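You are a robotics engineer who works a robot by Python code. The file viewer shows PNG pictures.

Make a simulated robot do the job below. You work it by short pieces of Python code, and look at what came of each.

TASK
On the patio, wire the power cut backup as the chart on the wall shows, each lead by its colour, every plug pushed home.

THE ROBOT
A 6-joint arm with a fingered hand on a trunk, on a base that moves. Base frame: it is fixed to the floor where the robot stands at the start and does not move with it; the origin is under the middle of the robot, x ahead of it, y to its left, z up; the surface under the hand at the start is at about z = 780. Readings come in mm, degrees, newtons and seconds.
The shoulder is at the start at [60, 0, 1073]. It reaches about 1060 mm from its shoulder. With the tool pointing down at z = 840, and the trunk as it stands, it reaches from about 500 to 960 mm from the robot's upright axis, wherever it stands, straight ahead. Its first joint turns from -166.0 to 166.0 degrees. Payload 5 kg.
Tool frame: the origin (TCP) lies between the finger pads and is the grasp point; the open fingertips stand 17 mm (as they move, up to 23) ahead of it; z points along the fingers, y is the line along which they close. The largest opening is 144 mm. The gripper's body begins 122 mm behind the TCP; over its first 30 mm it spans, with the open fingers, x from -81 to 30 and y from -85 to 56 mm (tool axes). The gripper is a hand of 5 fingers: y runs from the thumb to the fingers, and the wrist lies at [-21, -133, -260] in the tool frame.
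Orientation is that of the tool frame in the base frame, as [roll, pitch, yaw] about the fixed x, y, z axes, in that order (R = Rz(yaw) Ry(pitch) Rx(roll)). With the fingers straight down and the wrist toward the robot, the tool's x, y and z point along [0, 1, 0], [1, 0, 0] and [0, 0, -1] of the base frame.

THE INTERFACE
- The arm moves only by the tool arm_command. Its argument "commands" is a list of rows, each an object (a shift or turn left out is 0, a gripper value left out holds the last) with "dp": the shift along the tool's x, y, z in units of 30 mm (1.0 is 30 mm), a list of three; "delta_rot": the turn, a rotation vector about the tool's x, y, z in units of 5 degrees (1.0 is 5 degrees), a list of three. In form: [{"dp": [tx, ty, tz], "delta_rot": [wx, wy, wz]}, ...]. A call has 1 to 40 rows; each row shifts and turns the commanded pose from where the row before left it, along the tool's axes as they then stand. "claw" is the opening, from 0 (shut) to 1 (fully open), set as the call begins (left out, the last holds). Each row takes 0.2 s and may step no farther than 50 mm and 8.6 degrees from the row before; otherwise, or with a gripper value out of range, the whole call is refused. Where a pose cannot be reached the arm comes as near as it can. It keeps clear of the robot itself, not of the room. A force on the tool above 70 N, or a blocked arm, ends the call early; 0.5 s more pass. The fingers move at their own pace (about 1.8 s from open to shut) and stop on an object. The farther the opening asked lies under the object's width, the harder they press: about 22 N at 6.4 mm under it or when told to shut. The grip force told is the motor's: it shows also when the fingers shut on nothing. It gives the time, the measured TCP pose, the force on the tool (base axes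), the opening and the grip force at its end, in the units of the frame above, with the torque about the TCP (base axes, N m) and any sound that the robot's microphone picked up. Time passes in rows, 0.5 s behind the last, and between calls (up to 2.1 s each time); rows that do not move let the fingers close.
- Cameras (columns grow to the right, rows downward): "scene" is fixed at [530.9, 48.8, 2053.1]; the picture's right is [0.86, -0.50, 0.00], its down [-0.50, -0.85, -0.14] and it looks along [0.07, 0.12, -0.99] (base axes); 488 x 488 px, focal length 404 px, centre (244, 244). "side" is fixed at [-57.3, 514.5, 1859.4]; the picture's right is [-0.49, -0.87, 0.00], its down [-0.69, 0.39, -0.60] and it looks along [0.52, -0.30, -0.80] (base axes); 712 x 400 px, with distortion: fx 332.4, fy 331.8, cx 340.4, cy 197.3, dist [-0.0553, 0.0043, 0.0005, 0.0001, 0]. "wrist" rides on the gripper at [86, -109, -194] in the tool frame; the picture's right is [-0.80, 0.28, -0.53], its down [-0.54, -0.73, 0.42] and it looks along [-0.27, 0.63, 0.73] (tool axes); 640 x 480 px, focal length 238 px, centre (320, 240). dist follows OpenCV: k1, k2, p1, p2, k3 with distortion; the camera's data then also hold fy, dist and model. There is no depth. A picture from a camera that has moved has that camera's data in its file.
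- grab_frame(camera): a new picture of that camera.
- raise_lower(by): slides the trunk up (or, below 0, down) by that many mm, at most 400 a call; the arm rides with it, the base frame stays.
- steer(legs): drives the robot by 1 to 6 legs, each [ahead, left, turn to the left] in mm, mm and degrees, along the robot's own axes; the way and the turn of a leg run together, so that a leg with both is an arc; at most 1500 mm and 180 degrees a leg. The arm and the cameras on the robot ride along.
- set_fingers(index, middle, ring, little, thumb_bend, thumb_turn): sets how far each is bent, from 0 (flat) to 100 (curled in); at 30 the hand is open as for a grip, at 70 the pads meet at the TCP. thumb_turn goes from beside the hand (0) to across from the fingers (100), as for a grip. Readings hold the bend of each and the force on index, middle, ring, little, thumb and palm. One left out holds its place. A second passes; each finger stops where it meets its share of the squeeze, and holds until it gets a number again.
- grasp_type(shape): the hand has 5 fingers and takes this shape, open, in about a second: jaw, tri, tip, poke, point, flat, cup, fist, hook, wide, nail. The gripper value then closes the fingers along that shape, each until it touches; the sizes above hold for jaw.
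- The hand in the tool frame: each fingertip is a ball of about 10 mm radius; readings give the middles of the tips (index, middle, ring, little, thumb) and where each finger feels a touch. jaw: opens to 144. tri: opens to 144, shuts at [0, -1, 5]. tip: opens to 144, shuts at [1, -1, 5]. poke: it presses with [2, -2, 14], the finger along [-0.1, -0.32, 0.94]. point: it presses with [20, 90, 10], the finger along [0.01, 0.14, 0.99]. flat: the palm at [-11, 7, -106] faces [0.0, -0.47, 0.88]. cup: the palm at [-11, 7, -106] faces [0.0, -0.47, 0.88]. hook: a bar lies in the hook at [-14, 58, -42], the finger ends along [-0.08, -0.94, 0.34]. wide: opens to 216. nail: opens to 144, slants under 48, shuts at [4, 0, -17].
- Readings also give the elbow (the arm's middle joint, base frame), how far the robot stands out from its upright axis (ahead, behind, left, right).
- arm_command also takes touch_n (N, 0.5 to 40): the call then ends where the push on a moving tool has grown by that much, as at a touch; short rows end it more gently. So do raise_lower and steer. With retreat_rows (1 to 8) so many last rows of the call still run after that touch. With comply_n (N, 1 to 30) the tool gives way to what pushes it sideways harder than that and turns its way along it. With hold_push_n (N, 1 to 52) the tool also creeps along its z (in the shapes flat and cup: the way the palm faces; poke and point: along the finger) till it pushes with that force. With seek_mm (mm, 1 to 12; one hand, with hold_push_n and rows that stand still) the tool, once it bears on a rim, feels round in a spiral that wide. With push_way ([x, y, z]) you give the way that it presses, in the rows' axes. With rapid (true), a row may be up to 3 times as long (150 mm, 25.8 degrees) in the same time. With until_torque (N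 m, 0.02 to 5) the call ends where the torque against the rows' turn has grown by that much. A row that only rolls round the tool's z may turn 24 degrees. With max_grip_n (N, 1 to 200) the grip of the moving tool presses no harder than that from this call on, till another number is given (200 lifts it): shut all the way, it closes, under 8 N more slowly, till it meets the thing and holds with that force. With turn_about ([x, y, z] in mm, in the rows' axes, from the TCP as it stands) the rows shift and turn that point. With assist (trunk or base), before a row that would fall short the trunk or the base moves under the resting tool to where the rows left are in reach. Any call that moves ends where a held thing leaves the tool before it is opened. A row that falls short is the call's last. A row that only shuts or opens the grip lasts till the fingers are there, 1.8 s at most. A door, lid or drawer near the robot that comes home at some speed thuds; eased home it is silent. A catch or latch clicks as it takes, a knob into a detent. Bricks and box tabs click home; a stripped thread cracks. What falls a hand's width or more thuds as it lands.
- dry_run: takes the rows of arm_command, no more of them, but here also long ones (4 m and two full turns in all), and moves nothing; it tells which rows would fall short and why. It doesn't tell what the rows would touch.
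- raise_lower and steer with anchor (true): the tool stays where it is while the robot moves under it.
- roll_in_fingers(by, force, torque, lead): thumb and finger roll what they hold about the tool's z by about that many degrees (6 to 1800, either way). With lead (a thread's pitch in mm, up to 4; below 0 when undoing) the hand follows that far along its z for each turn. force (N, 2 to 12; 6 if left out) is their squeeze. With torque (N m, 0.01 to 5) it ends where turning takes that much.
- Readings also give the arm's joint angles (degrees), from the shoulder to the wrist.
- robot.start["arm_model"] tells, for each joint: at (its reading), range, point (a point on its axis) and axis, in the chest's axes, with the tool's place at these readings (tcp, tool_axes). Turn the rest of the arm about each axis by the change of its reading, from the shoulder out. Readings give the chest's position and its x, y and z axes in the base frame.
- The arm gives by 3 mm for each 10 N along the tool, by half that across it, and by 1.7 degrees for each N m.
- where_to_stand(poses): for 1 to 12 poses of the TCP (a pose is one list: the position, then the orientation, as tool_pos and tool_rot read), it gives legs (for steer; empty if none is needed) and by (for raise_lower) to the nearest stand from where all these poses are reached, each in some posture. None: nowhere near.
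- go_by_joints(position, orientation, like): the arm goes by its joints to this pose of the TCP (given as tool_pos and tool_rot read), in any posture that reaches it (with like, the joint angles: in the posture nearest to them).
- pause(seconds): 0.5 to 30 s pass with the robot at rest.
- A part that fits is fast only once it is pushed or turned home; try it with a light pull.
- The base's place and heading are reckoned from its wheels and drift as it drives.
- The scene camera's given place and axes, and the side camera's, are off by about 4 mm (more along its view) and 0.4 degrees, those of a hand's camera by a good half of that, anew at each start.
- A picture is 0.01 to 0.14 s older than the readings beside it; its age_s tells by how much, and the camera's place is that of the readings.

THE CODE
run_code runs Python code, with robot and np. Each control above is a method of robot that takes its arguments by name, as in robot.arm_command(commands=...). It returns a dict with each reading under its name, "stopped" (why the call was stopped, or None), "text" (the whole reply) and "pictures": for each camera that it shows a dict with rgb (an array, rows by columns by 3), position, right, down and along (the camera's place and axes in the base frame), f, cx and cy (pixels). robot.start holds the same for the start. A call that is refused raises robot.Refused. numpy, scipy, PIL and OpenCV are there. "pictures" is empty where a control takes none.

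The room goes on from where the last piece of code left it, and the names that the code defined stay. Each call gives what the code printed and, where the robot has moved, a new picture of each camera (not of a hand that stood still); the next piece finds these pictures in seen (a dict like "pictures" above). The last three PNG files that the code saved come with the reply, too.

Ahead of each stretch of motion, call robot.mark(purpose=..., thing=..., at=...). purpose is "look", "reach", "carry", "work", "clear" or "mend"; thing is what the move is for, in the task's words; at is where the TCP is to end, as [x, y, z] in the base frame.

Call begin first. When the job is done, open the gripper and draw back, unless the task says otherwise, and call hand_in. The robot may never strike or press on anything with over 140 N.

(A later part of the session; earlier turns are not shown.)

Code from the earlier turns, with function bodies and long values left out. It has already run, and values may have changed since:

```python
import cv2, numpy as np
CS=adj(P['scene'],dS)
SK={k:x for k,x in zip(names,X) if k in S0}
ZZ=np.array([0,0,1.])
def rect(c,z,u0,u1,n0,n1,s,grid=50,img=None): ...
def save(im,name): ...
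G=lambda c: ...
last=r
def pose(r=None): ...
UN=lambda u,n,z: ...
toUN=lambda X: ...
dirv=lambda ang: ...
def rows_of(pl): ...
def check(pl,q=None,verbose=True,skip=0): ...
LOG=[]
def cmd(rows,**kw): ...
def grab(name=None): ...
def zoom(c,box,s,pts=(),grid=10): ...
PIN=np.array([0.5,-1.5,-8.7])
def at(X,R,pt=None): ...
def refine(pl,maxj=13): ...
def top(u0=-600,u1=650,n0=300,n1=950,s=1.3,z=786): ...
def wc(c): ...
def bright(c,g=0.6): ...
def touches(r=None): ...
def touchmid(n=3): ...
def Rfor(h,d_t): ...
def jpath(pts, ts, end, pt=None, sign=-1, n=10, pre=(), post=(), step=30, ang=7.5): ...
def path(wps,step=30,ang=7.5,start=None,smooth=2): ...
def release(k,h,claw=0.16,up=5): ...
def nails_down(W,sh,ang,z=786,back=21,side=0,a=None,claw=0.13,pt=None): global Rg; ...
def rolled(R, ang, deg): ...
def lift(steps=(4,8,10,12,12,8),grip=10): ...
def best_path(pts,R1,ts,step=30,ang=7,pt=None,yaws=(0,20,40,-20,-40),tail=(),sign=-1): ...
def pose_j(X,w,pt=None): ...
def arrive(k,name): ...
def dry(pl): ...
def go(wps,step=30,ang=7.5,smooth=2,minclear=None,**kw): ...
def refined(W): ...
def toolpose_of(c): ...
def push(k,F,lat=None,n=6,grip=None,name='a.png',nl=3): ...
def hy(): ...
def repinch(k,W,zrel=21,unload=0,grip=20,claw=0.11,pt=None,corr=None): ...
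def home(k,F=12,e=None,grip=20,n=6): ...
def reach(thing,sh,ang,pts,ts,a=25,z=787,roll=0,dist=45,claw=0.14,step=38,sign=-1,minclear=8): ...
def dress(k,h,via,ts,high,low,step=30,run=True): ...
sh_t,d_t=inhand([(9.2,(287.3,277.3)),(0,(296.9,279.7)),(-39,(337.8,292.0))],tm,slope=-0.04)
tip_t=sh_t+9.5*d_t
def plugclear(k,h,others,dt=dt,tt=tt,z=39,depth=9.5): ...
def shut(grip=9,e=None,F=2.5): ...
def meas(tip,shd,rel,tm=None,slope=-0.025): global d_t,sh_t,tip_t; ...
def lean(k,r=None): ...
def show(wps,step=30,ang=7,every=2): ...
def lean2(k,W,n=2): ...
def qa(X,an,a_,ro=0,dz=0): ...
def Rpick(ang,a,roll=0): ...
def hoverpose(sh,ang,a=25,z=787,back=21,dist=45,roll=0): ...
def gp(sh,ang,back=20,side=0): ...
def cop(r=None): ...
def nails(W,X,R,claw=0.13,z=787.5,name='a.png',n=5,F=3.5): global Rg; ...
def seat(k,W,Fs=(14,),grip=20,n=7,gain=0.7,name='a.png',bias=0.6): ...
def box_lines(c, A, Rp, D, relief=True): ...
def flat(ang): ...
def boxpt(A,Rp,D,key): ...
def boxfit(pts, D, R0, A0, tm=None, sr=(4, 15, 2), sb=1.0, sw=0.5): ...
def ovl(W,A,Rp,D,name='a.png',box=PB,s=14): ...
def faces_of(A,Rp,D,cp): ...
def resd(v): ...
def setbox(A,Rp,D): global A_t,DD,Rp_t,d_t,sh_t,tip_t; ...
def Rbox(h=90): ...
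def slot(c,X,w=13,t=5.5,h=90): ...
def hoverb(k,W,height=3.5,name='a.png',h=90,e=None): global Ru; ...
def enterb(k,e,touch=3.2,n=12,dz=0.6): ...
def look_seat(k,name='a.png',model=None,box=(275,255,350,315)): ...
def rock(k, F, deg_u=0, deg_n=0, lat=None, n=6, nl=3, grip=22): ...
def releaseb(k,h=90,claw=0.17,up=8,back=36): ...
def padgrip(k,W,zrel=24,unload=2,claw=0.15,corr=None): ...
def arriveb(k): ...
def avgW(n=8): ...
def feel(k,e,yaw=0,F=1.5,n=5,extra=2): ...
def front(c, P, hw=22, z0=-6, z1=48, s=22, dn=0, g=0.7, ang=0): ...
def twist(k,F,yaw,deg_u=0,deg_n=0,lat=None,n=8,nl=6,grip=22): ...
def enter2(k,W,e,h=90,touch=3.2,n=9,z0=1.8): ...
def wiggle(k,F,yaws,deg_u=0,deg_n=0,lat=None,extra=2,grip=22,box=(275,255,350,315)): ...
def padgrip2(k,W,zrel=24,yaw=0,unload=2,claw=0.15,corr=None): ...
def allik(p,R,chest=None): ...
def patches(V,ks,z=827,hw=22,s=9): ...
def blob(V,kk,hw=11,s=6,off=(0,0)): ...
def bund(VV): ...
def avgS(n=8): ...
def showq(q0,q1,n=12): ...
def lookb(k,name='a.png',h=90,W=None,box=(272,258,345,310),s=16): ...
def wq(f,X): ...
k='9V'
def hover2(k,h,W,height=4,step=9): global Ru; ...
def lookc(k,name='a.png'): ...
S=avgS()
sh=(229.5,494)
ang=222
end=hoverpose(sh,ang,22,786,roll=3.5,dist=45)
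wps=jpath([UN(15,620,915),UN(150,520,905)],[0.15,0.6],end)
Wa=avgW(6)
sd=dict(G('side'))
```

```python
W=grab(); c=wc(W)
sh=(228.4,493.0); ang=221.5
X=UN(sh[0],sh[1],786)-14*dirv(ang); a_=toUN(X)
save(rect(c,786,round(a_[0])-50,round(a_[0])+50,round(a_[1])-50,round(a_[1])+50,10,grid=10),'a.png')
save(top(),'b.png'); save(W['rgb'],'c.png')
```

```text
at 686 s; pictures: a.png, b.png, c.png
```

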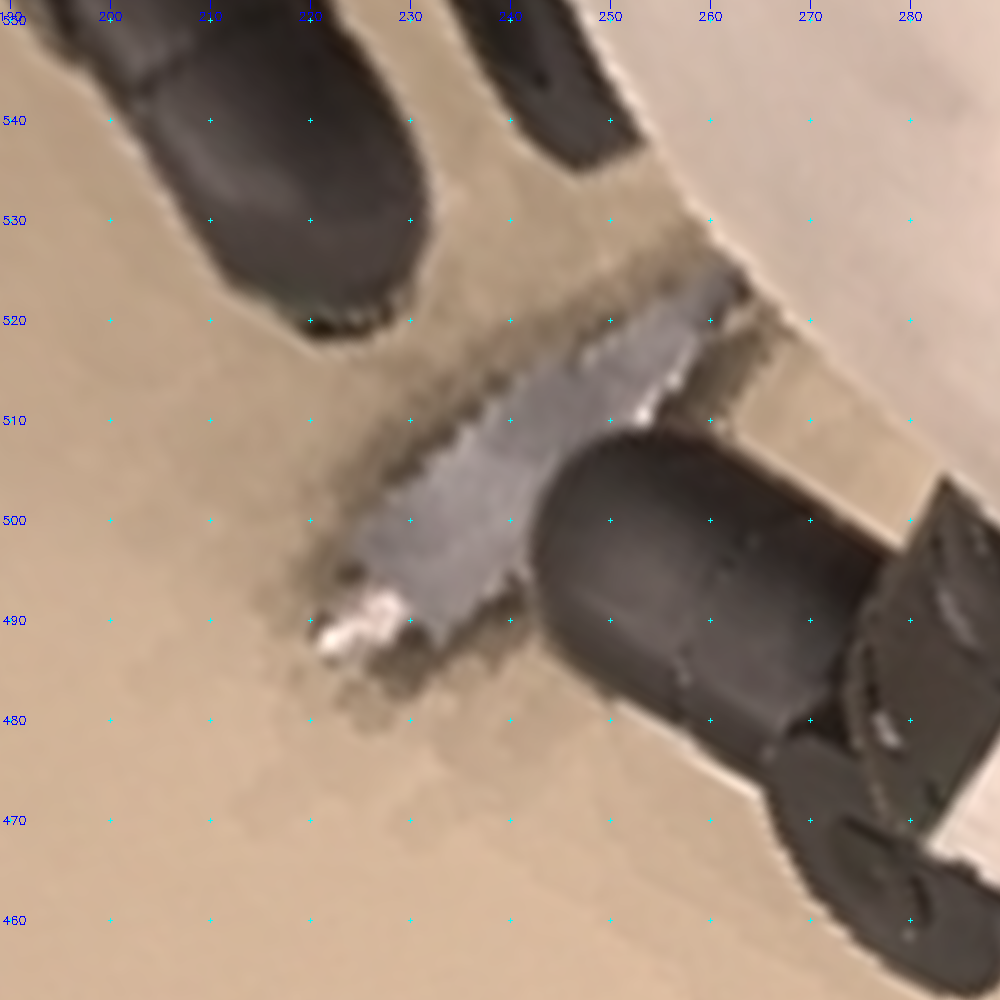

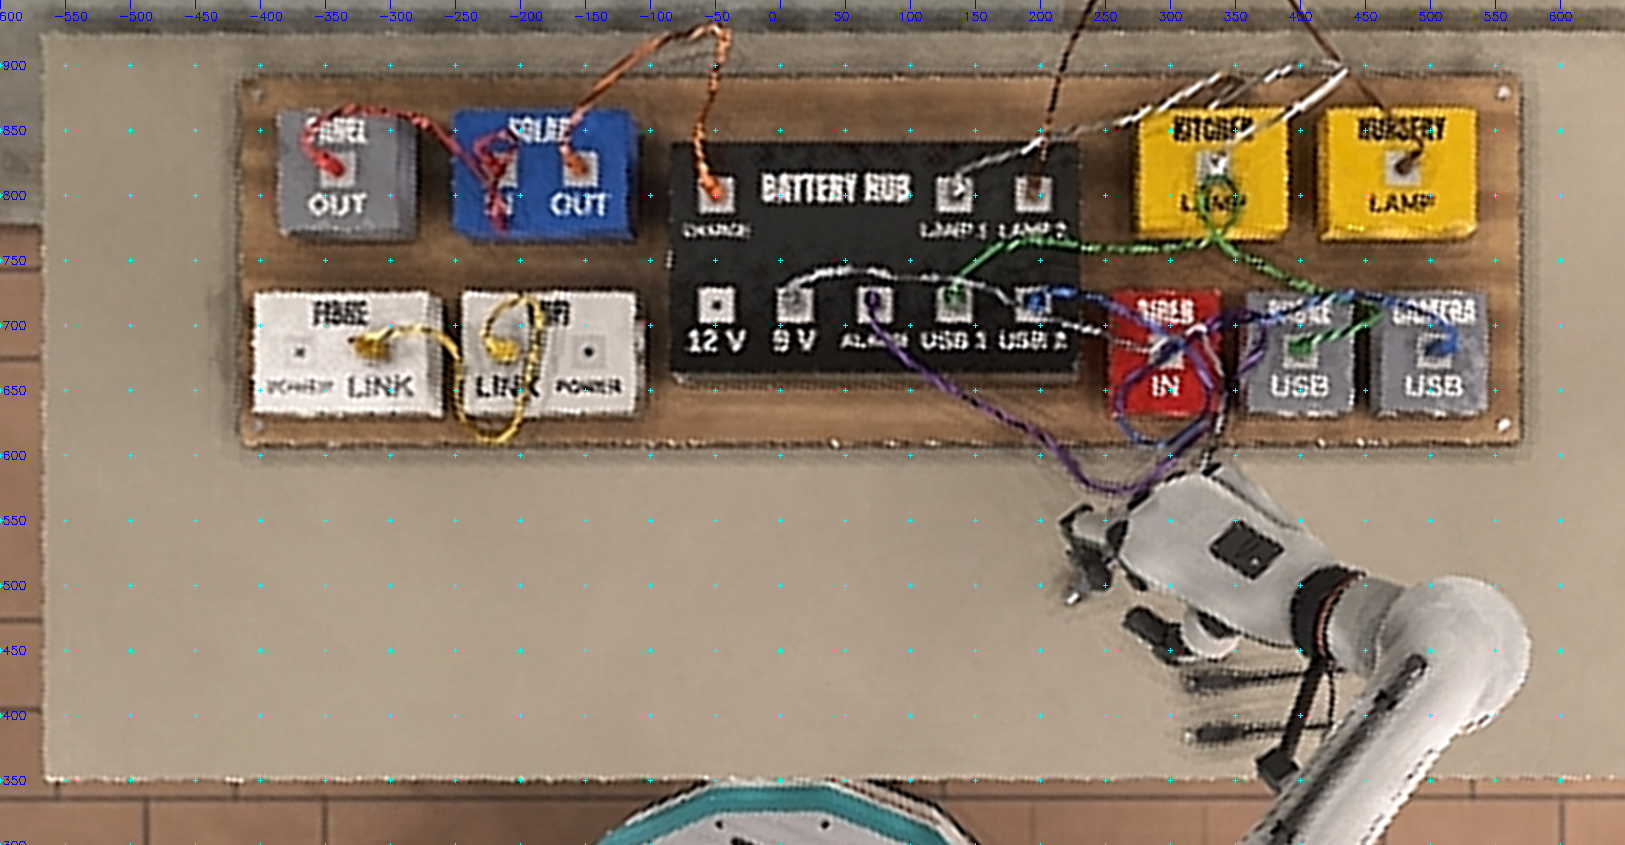

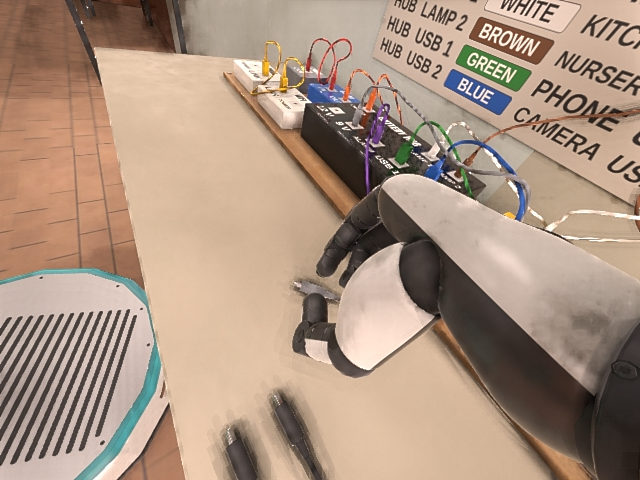

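```python
W=nails(W,gp(sh,ang,20,0),Rpick(ang,22,3.5),claw=0.13,F=3,z=787)
```

```text
rows 6 ik True margin 54 jump 1 |j6|min 91 clear (4.7, 1) end [  24.   57.   73. -110.  -91.  106.]
t 687.7 unz [240.16 506.41 780.1 ] rot [176.2, -21.9, 154.9] F(unz) [-0.28 -0.97 -0.2 ] T [-0.01, -0.02, 0.0] gap 19.5 grip 0.1 ff [0.1, 0.0, 0.0, 0.0, 0.0, 0.0] stop None ["joints allow a turn about the tool's z of: [70.0, -50.0]"]
t 689.2 unz [239.01 506.76 775.7 ] rot [176.3, -21.9, 154.9] F(unz) [0.35 0.08 3.2 ] T [-0.05, 0.01, -0.01] gap 19.5 grip 0.1 ff [0.0, 0.0, 0.0, 0.0, 2.5, 0.0] stop None ['mean force: [0.07, -0.06, 0.6]', 'touch: [-, -, -, -, [-2.5, -22.7, -6.8]]', "joints allow a turn about the tool's z of: [70.0, -50.0]"]
pin [242.53 506.27 783.09] cop (array([ -4., -15.,  -2.]), array([252., 498., 776.]))
at 689 s; pictures: scene, wrist, side, a.png
```

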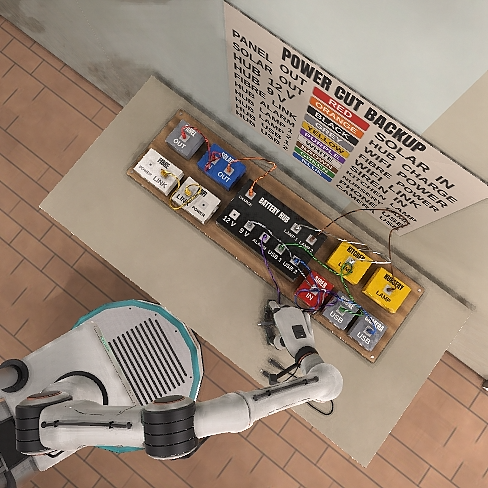

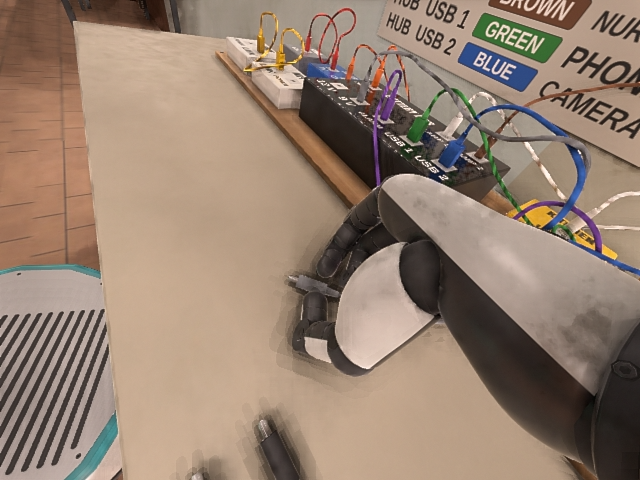

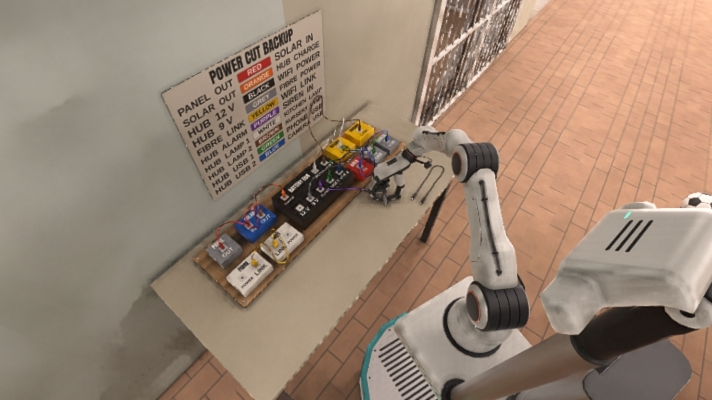

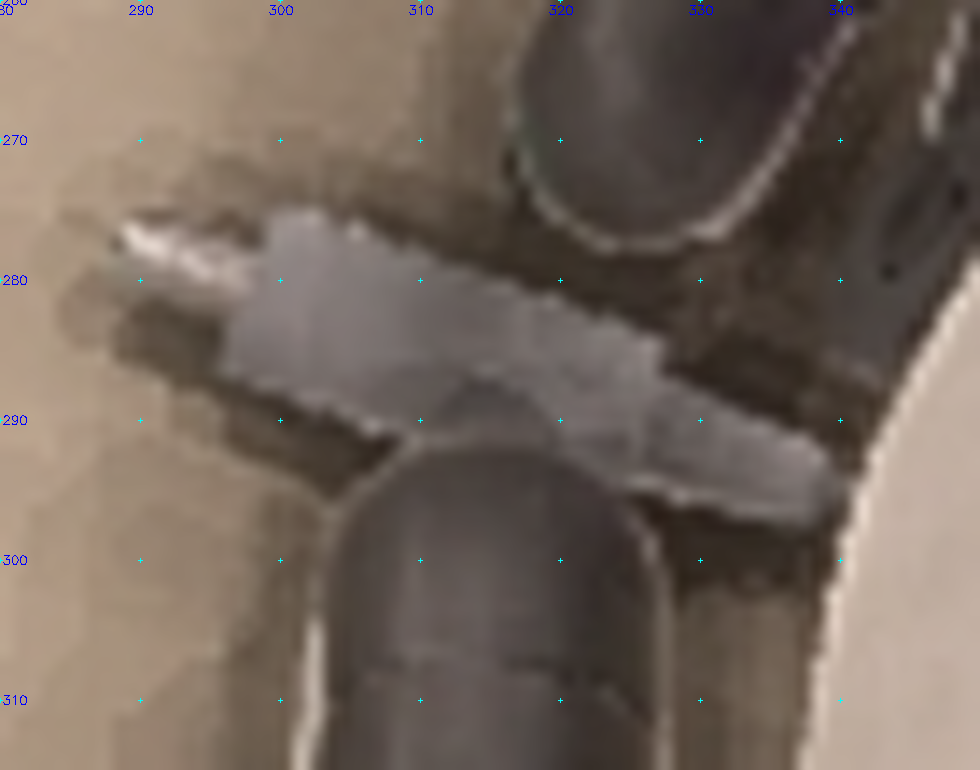

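```python
W=shut(9,None,2.5)
```

```text
t 691.9 unz [240.11 505.46 775.7 ] rot [176.3, -22.0, 154.7] F(unz) [0.87 0.84 2.  ] T [-0.02, 0.04, 0.02] gap 5.5 grip 4.7 ff [4.1, 0.1, 0.1, 0.1, 4.1, 0.0] stop None ['mean force: [0.56, 0.38, 2.28]', 'touch: [[2.6, 4.1, -13.4], -, -, -, [0.9, -9.7, -13.2]]', "joints allow a turn about the tool's z of: [70.0, -50.0]"]
pin [243.52 505.84 783.85]
at 692 s; pictures: scene, wrist, side, b.png
```

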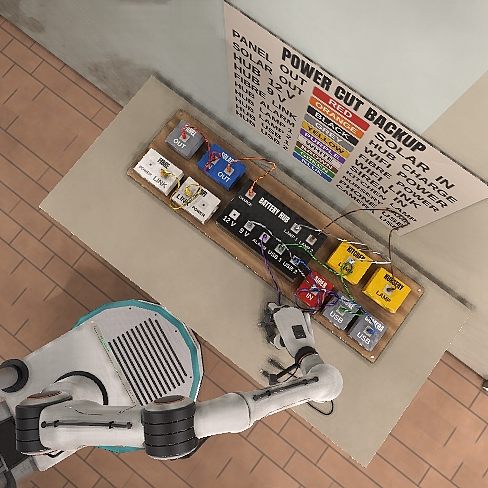

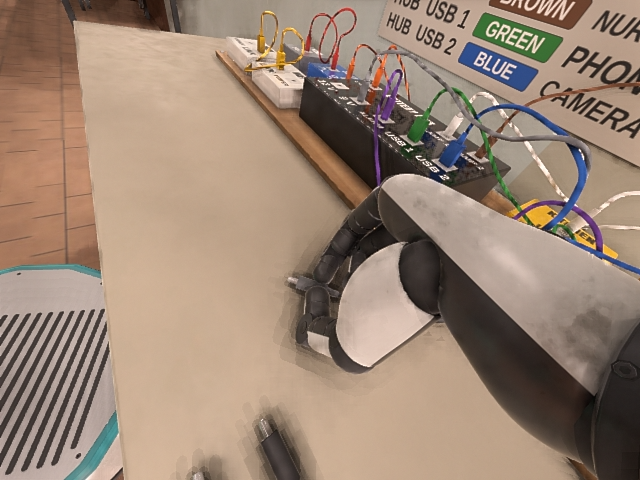

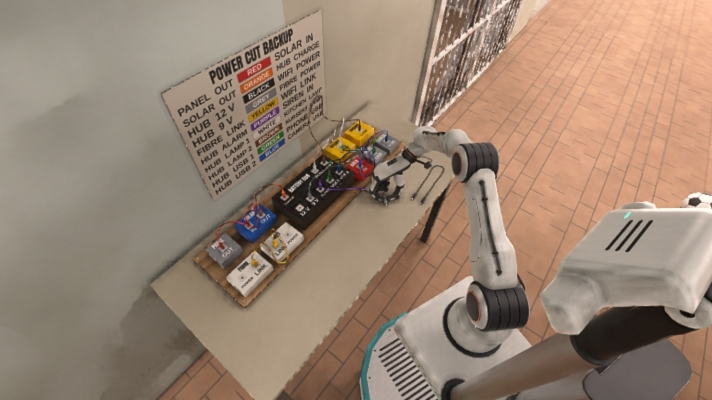

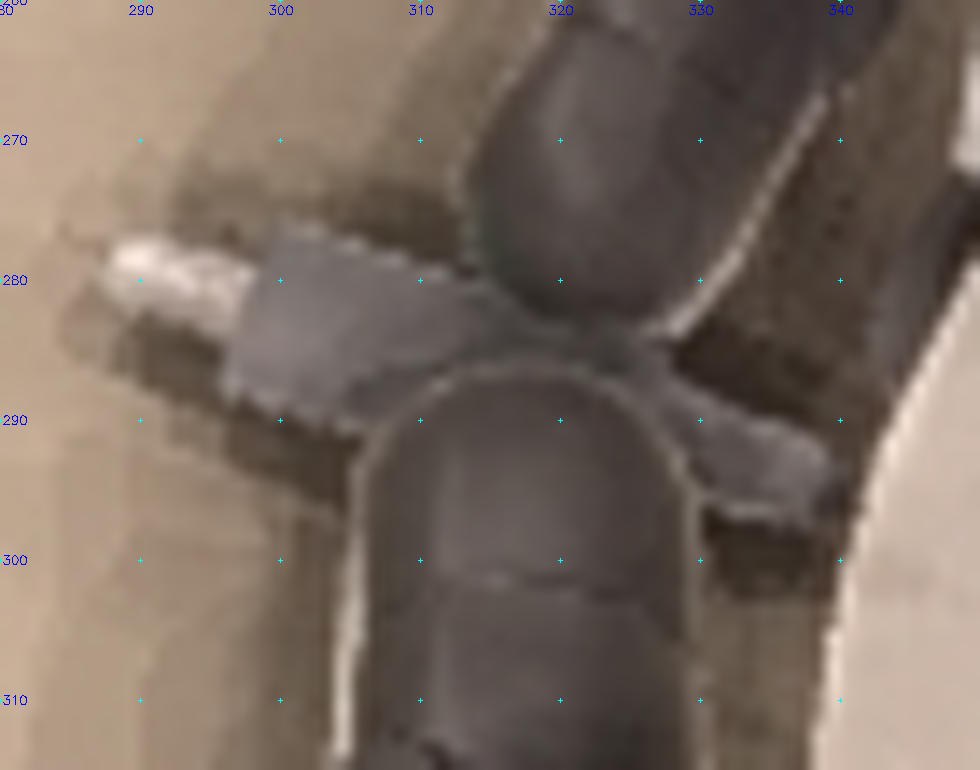

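```python
prev=None
for l in LOG:
    t=touches(l)
    has=bool(t and t[0] and t[4])
    if has and not prev:
        i=LOG.index(l) if False else None
    prev=has
idx=[i for i,l in enumerate(LOG) if (lambda t: bool(t and t[0] and t[4]))(touches(l))]
starts=[i for i in idx if i-1 not in idx]
for s in starts:
    for i in range(s,min(s+3,len(LOG))):
        l=LOG[i]; t=touches(l)
        print(i,round(l['time'] if 'time' in l else 0),l.get('opening'),l.get('grip force'),t and t[0],t and t[4])
    print()
print(last.keys())
```

```text
4 0 None None [-0.8, 2.7, 10.5] [-1.0, -5.1, 10.0]
5 0 None None None None
6 0 None None None None

11 0 None None [3.4, 7.6, -9.7] [1.4, -7.9, -9.3]
12 0 None None [2.0, 3.3, -9.6] [0.8, -8.0, -8.5]
13 0 None None [0.8, 3.9, -8.9] [0.1, -6.7, -8.3]

21 0 None None [4.3, 4.4, -13.0] [3.2, -5.8, -13.7]
22 0 None None [2.2, 3.9, -10.9] [2.1, -6.9, -12.8]
23 0 None None [2.1, 5.8, -11.1] [1.7, -6.6, -11.7]

31 0 None None [-0.7, 3.1, -8.0] [-1.4, -6.9, -8.0]
32 0 None None [-1.1, 3.9, -7.8] [-1.6, -6.8, -8.8]
33 0 None None [-1.0, 3.7, -7.8] [-0.7, -7.2, -8.4]

41 0 None None [3.4, 4.4, -14.7] [1.7, -6.4, -16.5]
42 0 None None [4.7, 4.6, -14.4] [1.7, -5.6, -16.9]
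43 0 None None None None

46 0 None None [4.7, 5.0, -15.5] [1.5, -7.0, -16.2]
47 0 None None [3.9, 4.4, -16.8] [0.4, -6.5, -17.1]
48 0 None None None None

53 0 None None [-2.8, 5.1, -8.0] [-1.8, -7.8, -7.6]
54 0 None None [-1.4, 4.6, -7.1] [-1.0, -7.1, -5.4]
55 0 None None [0.0, 3.9, -7.4] [-1.0, -7.3, -7.1]

64 0 None None [4.1, 5.2, -14.8] [2.9, -6.7, -16.9]
65 0 None None [4.0, 5.5, -16.0] [1.0, -5.9, -17.2]
66 0 None None None None

71 0 None None [3.9, 4.2, -14.6] [2.7, -7.6, -16.8]
72 0 None None [4.1, 5.2, -15.4] [3.2, -6.6, -16.9]
73 0 None None [4.9, 4.6, -14.8] [3.3, -7.2, -16.1]

82 0 None None [2.6, 3.3, -11.5] [3.5, -7.2, -13.8]
83 0 None None [3.0, 4.4, -10.9] [3.8, -6.9, -11.8]
84 0 None None [3.9, 3.5, -11.0] [4.4, -6.8, -10.9]

89 0 None None [3.8, 5.4, -13.9] [2.2, -5.7, -15.6]
90 0 None None [1.9, 4.6, -11.9] [1.6, -5.4, -14.0]
91 0 None None [1.7, 5.1, -11.3] [0.9, -6.3, -13.2]

98 0 None None [-0.3, 3.8, -7.4] [0.2, -6.6, -8.7]
99 0 None None [1.1, 3.6, -7.8] [2.1, -6.7, -8.5]
100 0 None None [1.9, 3.8, -8.6] [1.5, -7.3, -8.1]

113 0 None None [0.5, 5.4, -9.0] [3.1, -5.5, -9.2]
114 0 None None [2.0, 4.5, -9.2] [2.8, -5.2, -8.9]
115 0 None None [1.1, 4.3, -9.6] [3.3, -6.2, -8.4]

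126 0 None None [-3.9, 22.9, -8.1] [-4.0, -43.7, -14.2]
127 0 None None [3.0, 7.6, -11.5] [4.8, -6.0, -12.1]
128 0 None None [2.2, 4.8, -11.2] [2.5, -5.1, -12.0]

140 0 None None [3.7, 5.1, -13.6] [2.3, -8.6, -12.4]
141 0 None None [3.3, 4.8, -13.2] [2.7, -5.6, -13.3]
142 0 None None [3.0, 5.0, -10.7] [3.8, -5.6, -11.0]

154 0 None None [3.1, 4.5, -11.1] [1.2, -7.9, -12.2]
155 0 None None [3.2, 3.2, -11.0] [1.1, -6.4, -8.5]
156 0 None None [4.2, 4.1, -13.2] [0.9, -6.8, -8.2]

165 0 None None [0.5, 7.3, -9.4] [-1.9, -9.0, -8.9]
166 0 None None [-0.9, 7.6, -8.4] [-2.6, -8.6, -7.6]
167 0 None None [-1.4, 7.1, -6.9] [-2.0, -8.9, -6.9]

174 0 None None [-0.2, 8.2, -6.4] [-2.0, -8.2, -5.8]
175 0 None None [-0.7, 9.4, -6.4] [-3.3, -7.2, -7.8]
176 0 None None [0.2, 9.2, -5.7] [-3.8, -5.8, -7.7]

180 0 None None [3.6, 6.7, -17.0] [3.0, -8.2, -17.4]
181 0 None None [4.4, 9.1, -15.5] [-0.5, -7.0, -19.1]
182 0 None None [4.0, 9.4, -16.9] [-1.6, -7.6, -19.2]

190 0 None None [0.0, 6.2, -10.6] [0.6, -10.5, -10.3]
191 0 None None [-0.9, 6.1, -8.5] [-1.6, -9.6, -8.5]
192 0 None None [-1.7, 6.0, -6.6] [-1.5, -10.1, -6.9]

197 0 None None [3.7, 7.5, -17.2] [3.3, -9.1, -17.8]
198 0 None None [4.1, 7.9, -17.2] [0.7, -7.2, -18.9]
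199 0 None None None None

202 0 None None [2.8, 7.6, -16.4] [2.8, -7.6, -18.3]
203 0 None None [4.2, 7.8, -15.8] [3.8, -7.0, -17.2]
204 0 None None [3.7, 8.3, -16.4] [2.4, -8.3, -18.0]

209 0 None None [1.3, 6.1, -9.9] [-2.1, -8.8, -7.8]
210 0 None None [-0.2, 6.2, -9.0] [-1.2, -9.8, -8.2]
211 0 None None None None

215 0 None None [4.3, 7.5, -15.9] [2.5, -11.2, -15.1]
216 0 None None [3.9, 7.9, -15.9] [3.4, -8.6, -16.3]
217 0 None None [2.9, 7.4, -15.0] [4.3, -8.1, -14.8]

238 0 None None [2.7, 6.9, -13.7] [0.6, -9.8, -11.4]
239 0 None None [2.4, 7.0, -12.5] [1.8, -9.2, -14.1]
240 0 None None [-0.8, 6.3, -7.8] [-1.4, -10.3, -8.0]

246 0 None None [5.2, 8.4, -16.4] [4.0, -7.8, -16.9]
247 0 None None [5.0, 8.9, -16.9] [1.3, -7.7, -17.8]
248 0 None None None None

253 0 None None [3.2, 6.4, -11.7] [1.6, -9.2, -11.8]
254 0 None None [-1.3, 7.7, -7.7] [-1.7, -9.7, -6.3]
255 0 None None [-1.2, 6.9, -7.3] [-2.4, -9.0, -7.1]

261 0 None None [5.0, 7.7, -17.4] [4.5, -7.6, -19.3]
262 0 None None [3.9, 8.5, -16.4] [2.4, -7.4, -19.3]
263 0 None None None None

269 0 None None [4.5, 4.6, -16.1] [1.6, -7.7, -15.0]
270 0 None None [3.3, 5.4, -17.0] [1.8, -7.2, -17.3]
271 0 None None [3.5, 4.0, -16.7] [2.3, -6.1, -17.4]

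283 0 None None [0.8, 3.0, -9.9] [0.5, -7.1, -10.0]
284 0 None None [-0.3, 4.7, -8.7] [0.7, -7.4, -9.3]
285 0 None None [1.4, 4.0, -9.0] [-0.6, -7.0, -7.3]

294 0 None None [2.6, 4.1, -13.4] [0.9, -9.7, -13.2]

dict_keys(['stopped', 'text', 't', 'tool_pos', 'tool_rot', 'force', 'mean force', 'ft_torque', 'finger_gap', 'grasp_force', 'shape', 'bend', 'finger forces', 'fingertips', 'touch', 'joint angles', 'elbow', "joints allow a turn about the tool's z of", 'trunk travel left (down, up)', 'robot x, y, heading', 'stands out', 'chest position', 'chest axes', 'pictures'])
at 692 s; pictures: none, as the robot has not moved
```

```python
robot.mark(purpose='carry',thing='grey plug to FIBRE POWER',at=(SK['FPOW']+25*ZZ).round().tolist())
W=lift(grip=11)
Wa=avgW(8); save(zoom(bright(Wa,.8),(278,260,348,308),20),'a.png')
save(zoom(bright(Wa,.9),(330,10,640,280),4),'b.png')
print(touchmid(1))
```

```text
t 693.6 unz [239.64 504.57 828.4 ] rot [176.2, -21.9, 154.8] F(unz) [ 0.46 -0.18 -0.1 ] T [-0.01, -0.03, 0.02] gap 4.2 grip 4.8 ff [3.6, 0.0, 0.0, 0.0, 3.6, 0.0] stop None ['touch: [[2.0, 4.8, -10.9], -, -, -, [2.2, -7.0, -10.4]]', "joints allow a turn about the tool's z of: [70.0, -50.0]"]
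[  2.1   -1.1  -10.65]
at 694 s; pictures: scene, wrist, side, a.png, b.png
```

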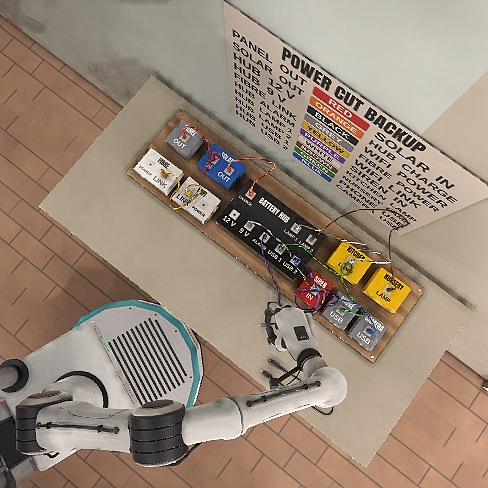

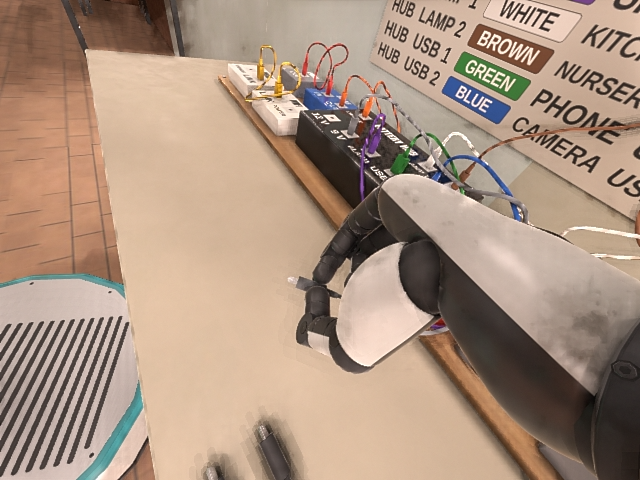

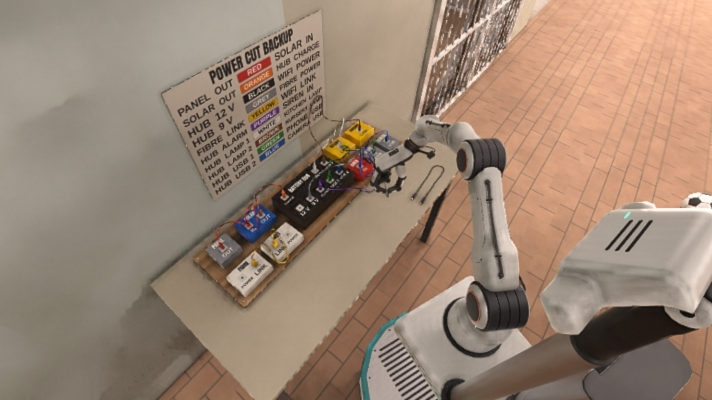

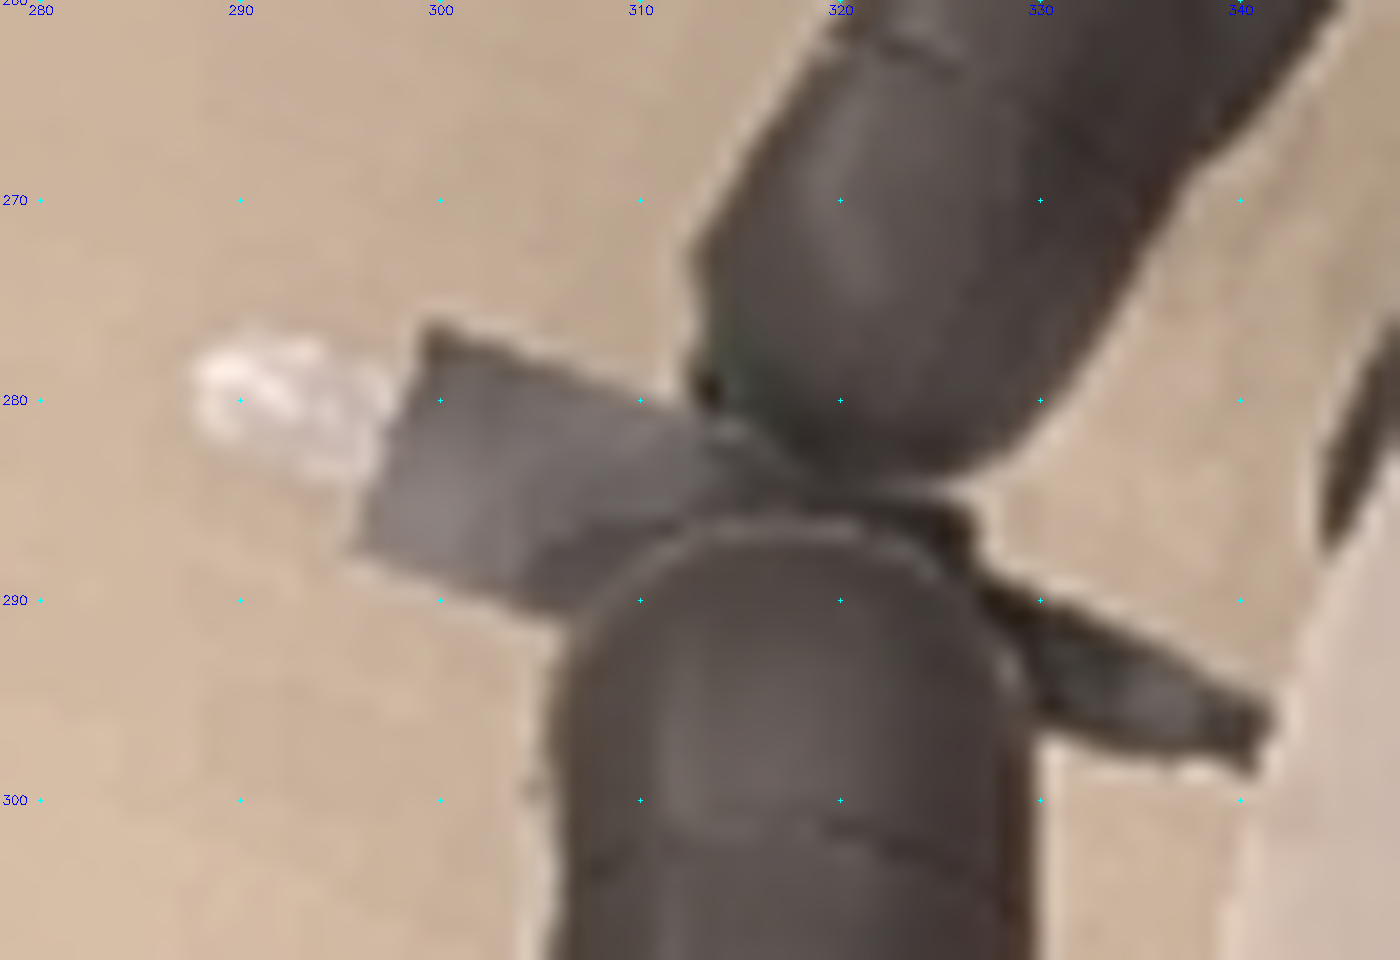

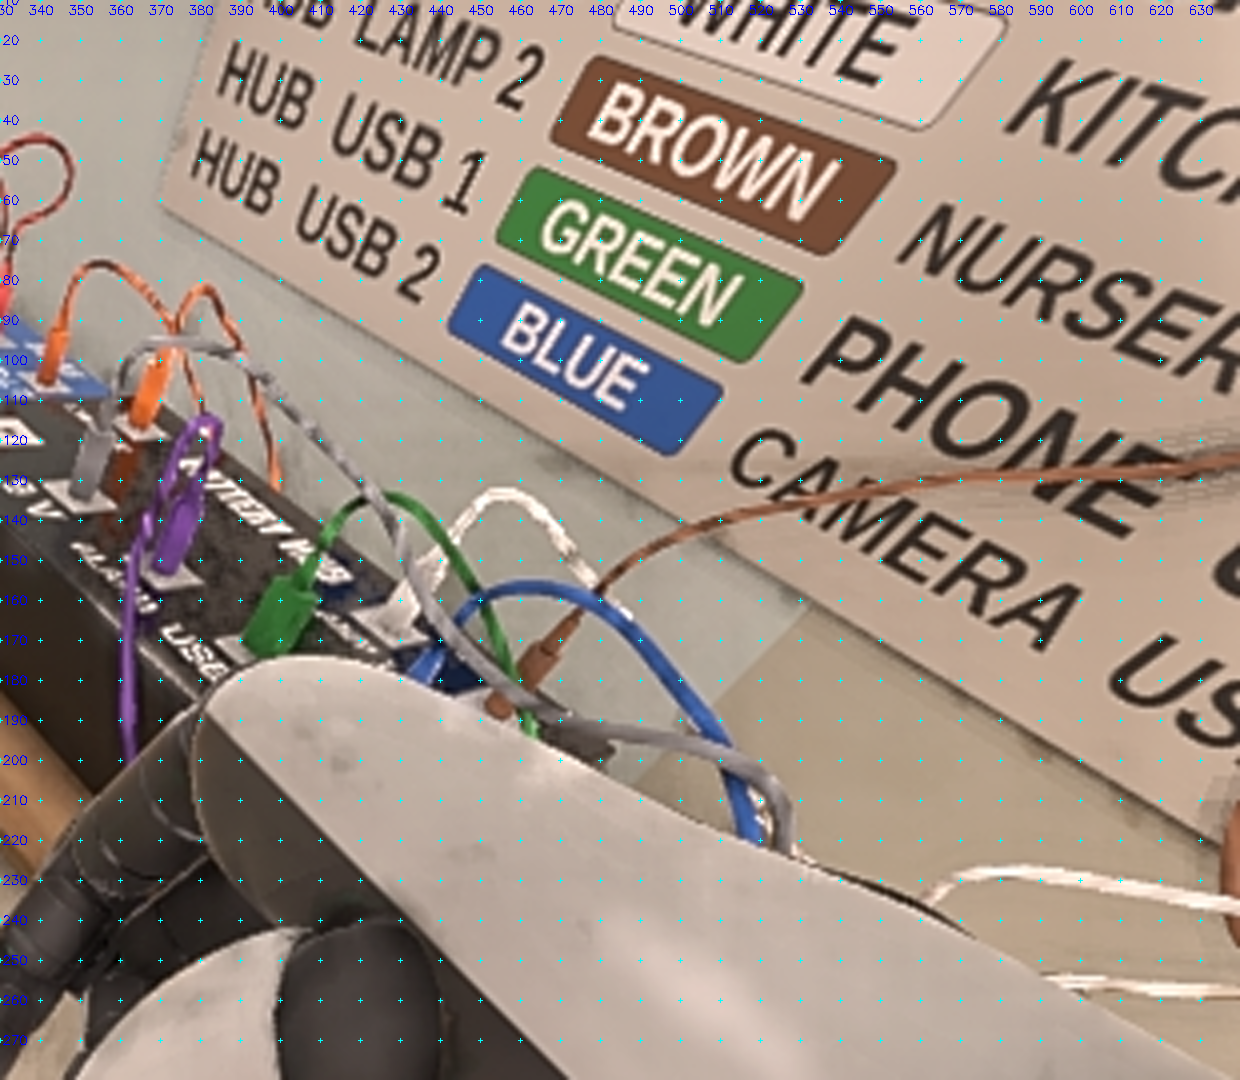

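```python
meas((288.2,279.3),(297.9,282.2),(338.6,296.0),touchmid(1))
for h in (55,60,65,70,75): print(h,plugclear('FPOW',h,['FLINK'],d_t,tip_t))
h=65; k='FPOW'
Ri=Rfor(h,d_t); endp=at(SK[k]+38*ZZ,Ri,tip_t)
pts=[UN(245,545,960),UN(195,630,1090),UN(40,750,1170),UN(-170,780,1110),UN(-320,715,985)]
wps=jpath(pts,[0.08,0.25,0.5,0.78,0.97],endp)
show(wps,30,7,1)
```

```text
in hand [20.38 -2.26 -2.85 23.55 -0.03] grip at -19.9 res [ 1.73  0.04  0.67  0.49 -2.16 -1.18  1.25  0.15 -0.07]
55 ([('FLINK', 29, 5)], ([-60.0, 44.0, 106.0, 60.0, -57.0, -80.0], 41), (9.9, 1))
60 ([('FLINK', 25, 5)], ([-58.0, 43.0, 109.0, 50.0, -56.0, -76.0], 38), (9.9, 1))
65 ([('FLINK', 21, 5)], ([-56.0, 41.0, 112.0, 40.0, -55.0, -71.0], 35), (9.9, 1))
70 ([('FLINK', 16, 5)], ([-54.0, 41.0, 113.0, 30.0, -55.0, -67.0], 34), (9.9, 1))
75 ([('FLINK', 12, 5)], ([-51.0, 40.0, 114.0, 20.0, -55.0, -62.0], 33), (9.7, 5))
[243. 505. 837.] plug [-0.73 -0.68 -0.03] fingers -147 -68 [  24.   52.   74. -110.  -95.  110.] (35.9, 12)
[243. 508. 845.] plug [-0.73 -0.68 -0.05] fingers -150 -69 [  24.   51.   75. -109.  -94.  109.] (42.1, 12)
[244. 515. 867.] plug [-0.74 -0.67 -0.1 ] fingers -159 -71 [  25.   48.   77. -107.  -94.  106.] (59.6, 11)
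[244. 524. 895.] plug [-0.74 -0.65 -0.16] fingers -172 -73 [  25.   44.   79. -104.  -93.  103.] (80.1, 11)
[244. 533. 923.] plug [-0.74 -0.63 -0.23] fingers 171 -74 [  26.   41.   81. -101.  -92.   99.] (101.1, 11)
[244. 543. 951.] plug [-0.74 -0.6  -0.3 ] fingers 153 -73 [ 26.  37.  83. -98. -91.  96.] (126.7, 11)
[239. 556. 976.] plug [-0.74 -0.56 -0.37] fingers 137 -71 [ 26.  34.  86. -94. -90.  91.] (143.0, 11)
[231. 569. 996.] plug [-0.74 -0.52 -0.43] fingers 126 -67 [ 26.  32.  88. -90. -89.  86.] (157.2, 11)
[ 222.  584. 1020.] plug [-0.73 -0.47 -0.49] fingers 117 -63 [ 25.  29.  91. -86. -88.  80.] (166.7, 0)
[ 213.  599. 1043.] plug [-0.73 -0.41 -0.56] fingers 110 -58 [ 24.  27.  93. -81. -86.  75.] (176.6, 1)
[ 204.  614. 1066.] plug [-0.71 -0.34 -0.61] fingers 105 -53 [ 23.  25.  95. -77. -85.  69.] (185.6, 1)
[ 192.  630. 1087.] plug [-0.7  -0.27 -0.66] fingers 101 -48 [ 22.  23.  98. -72. -83.  63.] (194.6, 5)
[ 174.  646. 1101.] plug [-0.69 -0.21 -0.69] fingers 99 -43 [ 20.  22. 100. -67. -82.  57.] (195.4, 5)
[ 152.  663. 1112.] plug [-0.69 -0.14 -0.71] fingers 97 -39 [ 17.  20. 103. -62. -80.  51.] (196.8, 5)
[ 131.  680. 1123.] plug [-0.67 -0.08 -0.73] fingers 95 -34 [ 14.  20. 105. -56. -79.  44.] (201.6, 5)
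[ 109.  697. 1134.] plug [-0.66 -0.02 -0.75] fingers 93 -30 [ 11.  19. 106. -51. -77.  38.] (206.7, 5)
[  87.  714. 1146.] plug [-0.64  0.05 -0.77] fingers 91 -27 [  8.  19. 107. -46. -76.  31.] (195.3, 11)
[  65.  730. 1157.] plug [-0.62  0.11 -0.78] fingers 90 -23 [  4.  18. 108. -41. -74.  25.] (182.5, 11)
[  42.  745. 1165.] plug [-0.6   0.16 -0.78] fingers 88 -20 [  1.  18. 109. -35. -73.  18.] (171.1, 11)
[  19.  753. 1164.] plug [-0.58  0.2  -0.79] fingers 86 -18 [ -3.  18. 110. -30. -71.  12.] (165.2, 11)
[  -9.  757. 1156.] plug [-0.56  0.23 -0.79] fingers 84 -17 [ -7.  18. 112. -25. -69.   5.] (161.7, 11)
[ -38.  761. 1148.] plug [-0.54  0.25 -0.8 ] fingers 82 -16 [-11.  18. 114. -19. -68.  -2.] (157.8, 0)
[ -67.  765. 1139.] plug [-0.51  0.27 -0.82] fingers 80 -16 [-15.  18. 115. -13. -66. -10.] (153.4, 0)
[ -96.  769. 1131.] plug [-0.47  0.29 -0.83] fingers 78 -15 [-20.  19. 115.  -7. -64. -17.] (148.9, 0)
[-124.  773. 1123.] plug [-0.44  0.3  -0.85] fingers 77 -15 [-24.  20. 115.  -1. -63. -24.] (144.4, 9)
[-153.  777. 1114.] plug [-0.4   0.31 -0.87] fingers 75 -14 [-28.  21. 114.   4. -61. -31.] (139.8, 9)
[-178.  775. 1102.] plug [-0.36  0.3  -0.88] fingers 73 -15 [-32.  22. 114.   9. -59. -37.] (140.6, 9)
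[-201.  767. 1084.] plug [-0.33  0.28 -0.9 ] fingers 72 -16 [-35.  23. 114.  14. -58. -42.] (147.3, 9)
[-223.  757. 1066.] plug [-0.29  0.25 -0.92] fingers 71 -16 [-38.  23. 115.  18. -57. -47.] (155.3, 9)
[-244.  748. 1048.] plug [-0.25  0.22 -0.94] fingers 70 -17 [-41.  24. 115.  22. -56. -52.] (160.3, 6)
[-266.  738. 1030.] plug [-0.21  0.2  -0.96] fingers 69 -18 [-44.  25. 115.  26. -55. -58.] (146.5, 5)
[-285.  730. 1014.] plug [-0.17  0.17 -0.97] fingers 68 -19 [-47.  26. 114.  30. -53. -62.] (133.2, 6)
[-306.  721.  996.] plug [-0.13  0.14 -0.98] fingers 67 -19 [-50.  28. 114.  34. -52. -67.] (114.5, 5)
[-322.  710.  974.] plug [-0.09  0.11 -0.99] fingers 67 -20 [-52.  29. 113.  37. -51. -71.] (94.4, 5)
[-333.  699.  949.] plug [-0.06  0.07 -1.  ] fingers 66 -21 [-53.  31. 113.  38. -51. -72.] (71.8, 5)
[-342.  688.  923.] plug [-0.03  0.04 -1.  ] fingers 66 -22 [-55.  33. 113.  40. -51. -74.] (50.5, 5)
[-349.  679.  903.] plug [-0.01  0.01 -1.  ] fingers 66 -23 [-56.  34. 113.  41. -50. -75.] (37.9, 5)
[-352.  676.  895.] plug [-0. -0. -1.] fingers 66 -24 [-56.  35. 113.  41. -50. -76.] (34.8, 5)
rows 37 ik True margin 32 jump 7 |j6|min 50 clear (34.8, 5) end [-56.  35. 113.  41. -50. -76.]
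at 694 s; pictures: none, as the robot has not moved
```

```python
PL=refine(path(wps,28,7,smooth=2)); ok,q,cl,j=check(PL); assert ok and j<27 and dry(PL)
zs=[(toUN(p+R@PIN)).round() for p,R in PL]; i1=[i for i,z in enumerate(zs) if z[2]>1062][0]; print(i1,zs[i1],len(PL))
r=cmd(rows_of(PL[:i1+1]),claw=0.0,max_grip_n=11)
W=grab(); save(top(-200,650,400,950,1.7),'a.png')
S=G('side'); save(zoom(S,(280,90,470,250),7),'b.png')
```

```text
rows 40 ik True margin 32 jump 7 |j6|min 50 clear (34.8, 5) end [-56.  35. 113.  41. -50. -76.]
11 [ 202.  618. 1071.] 41
t 696.2 unz [ 199.71  622.88 1064.8 ] rot [146.2, 18.8, 150.9] F(unz) [-0.21  0.84  0.1 ] T [0.03, 0.0, 0.02] gap 3.7 grip 5.3 ff [4.6, 0.1, 0.0, 0.0, 4.1, 0.0] stop None ['touch: [[1.9, 3.3, -9.9], -, -, -, [2.5, -6.1, -10.1]]', "joints allow a turn about the tool's z of: [90.0, -160.0]"]
at 697 s; pictures: scene, wrist, side, a.png, b.png
```

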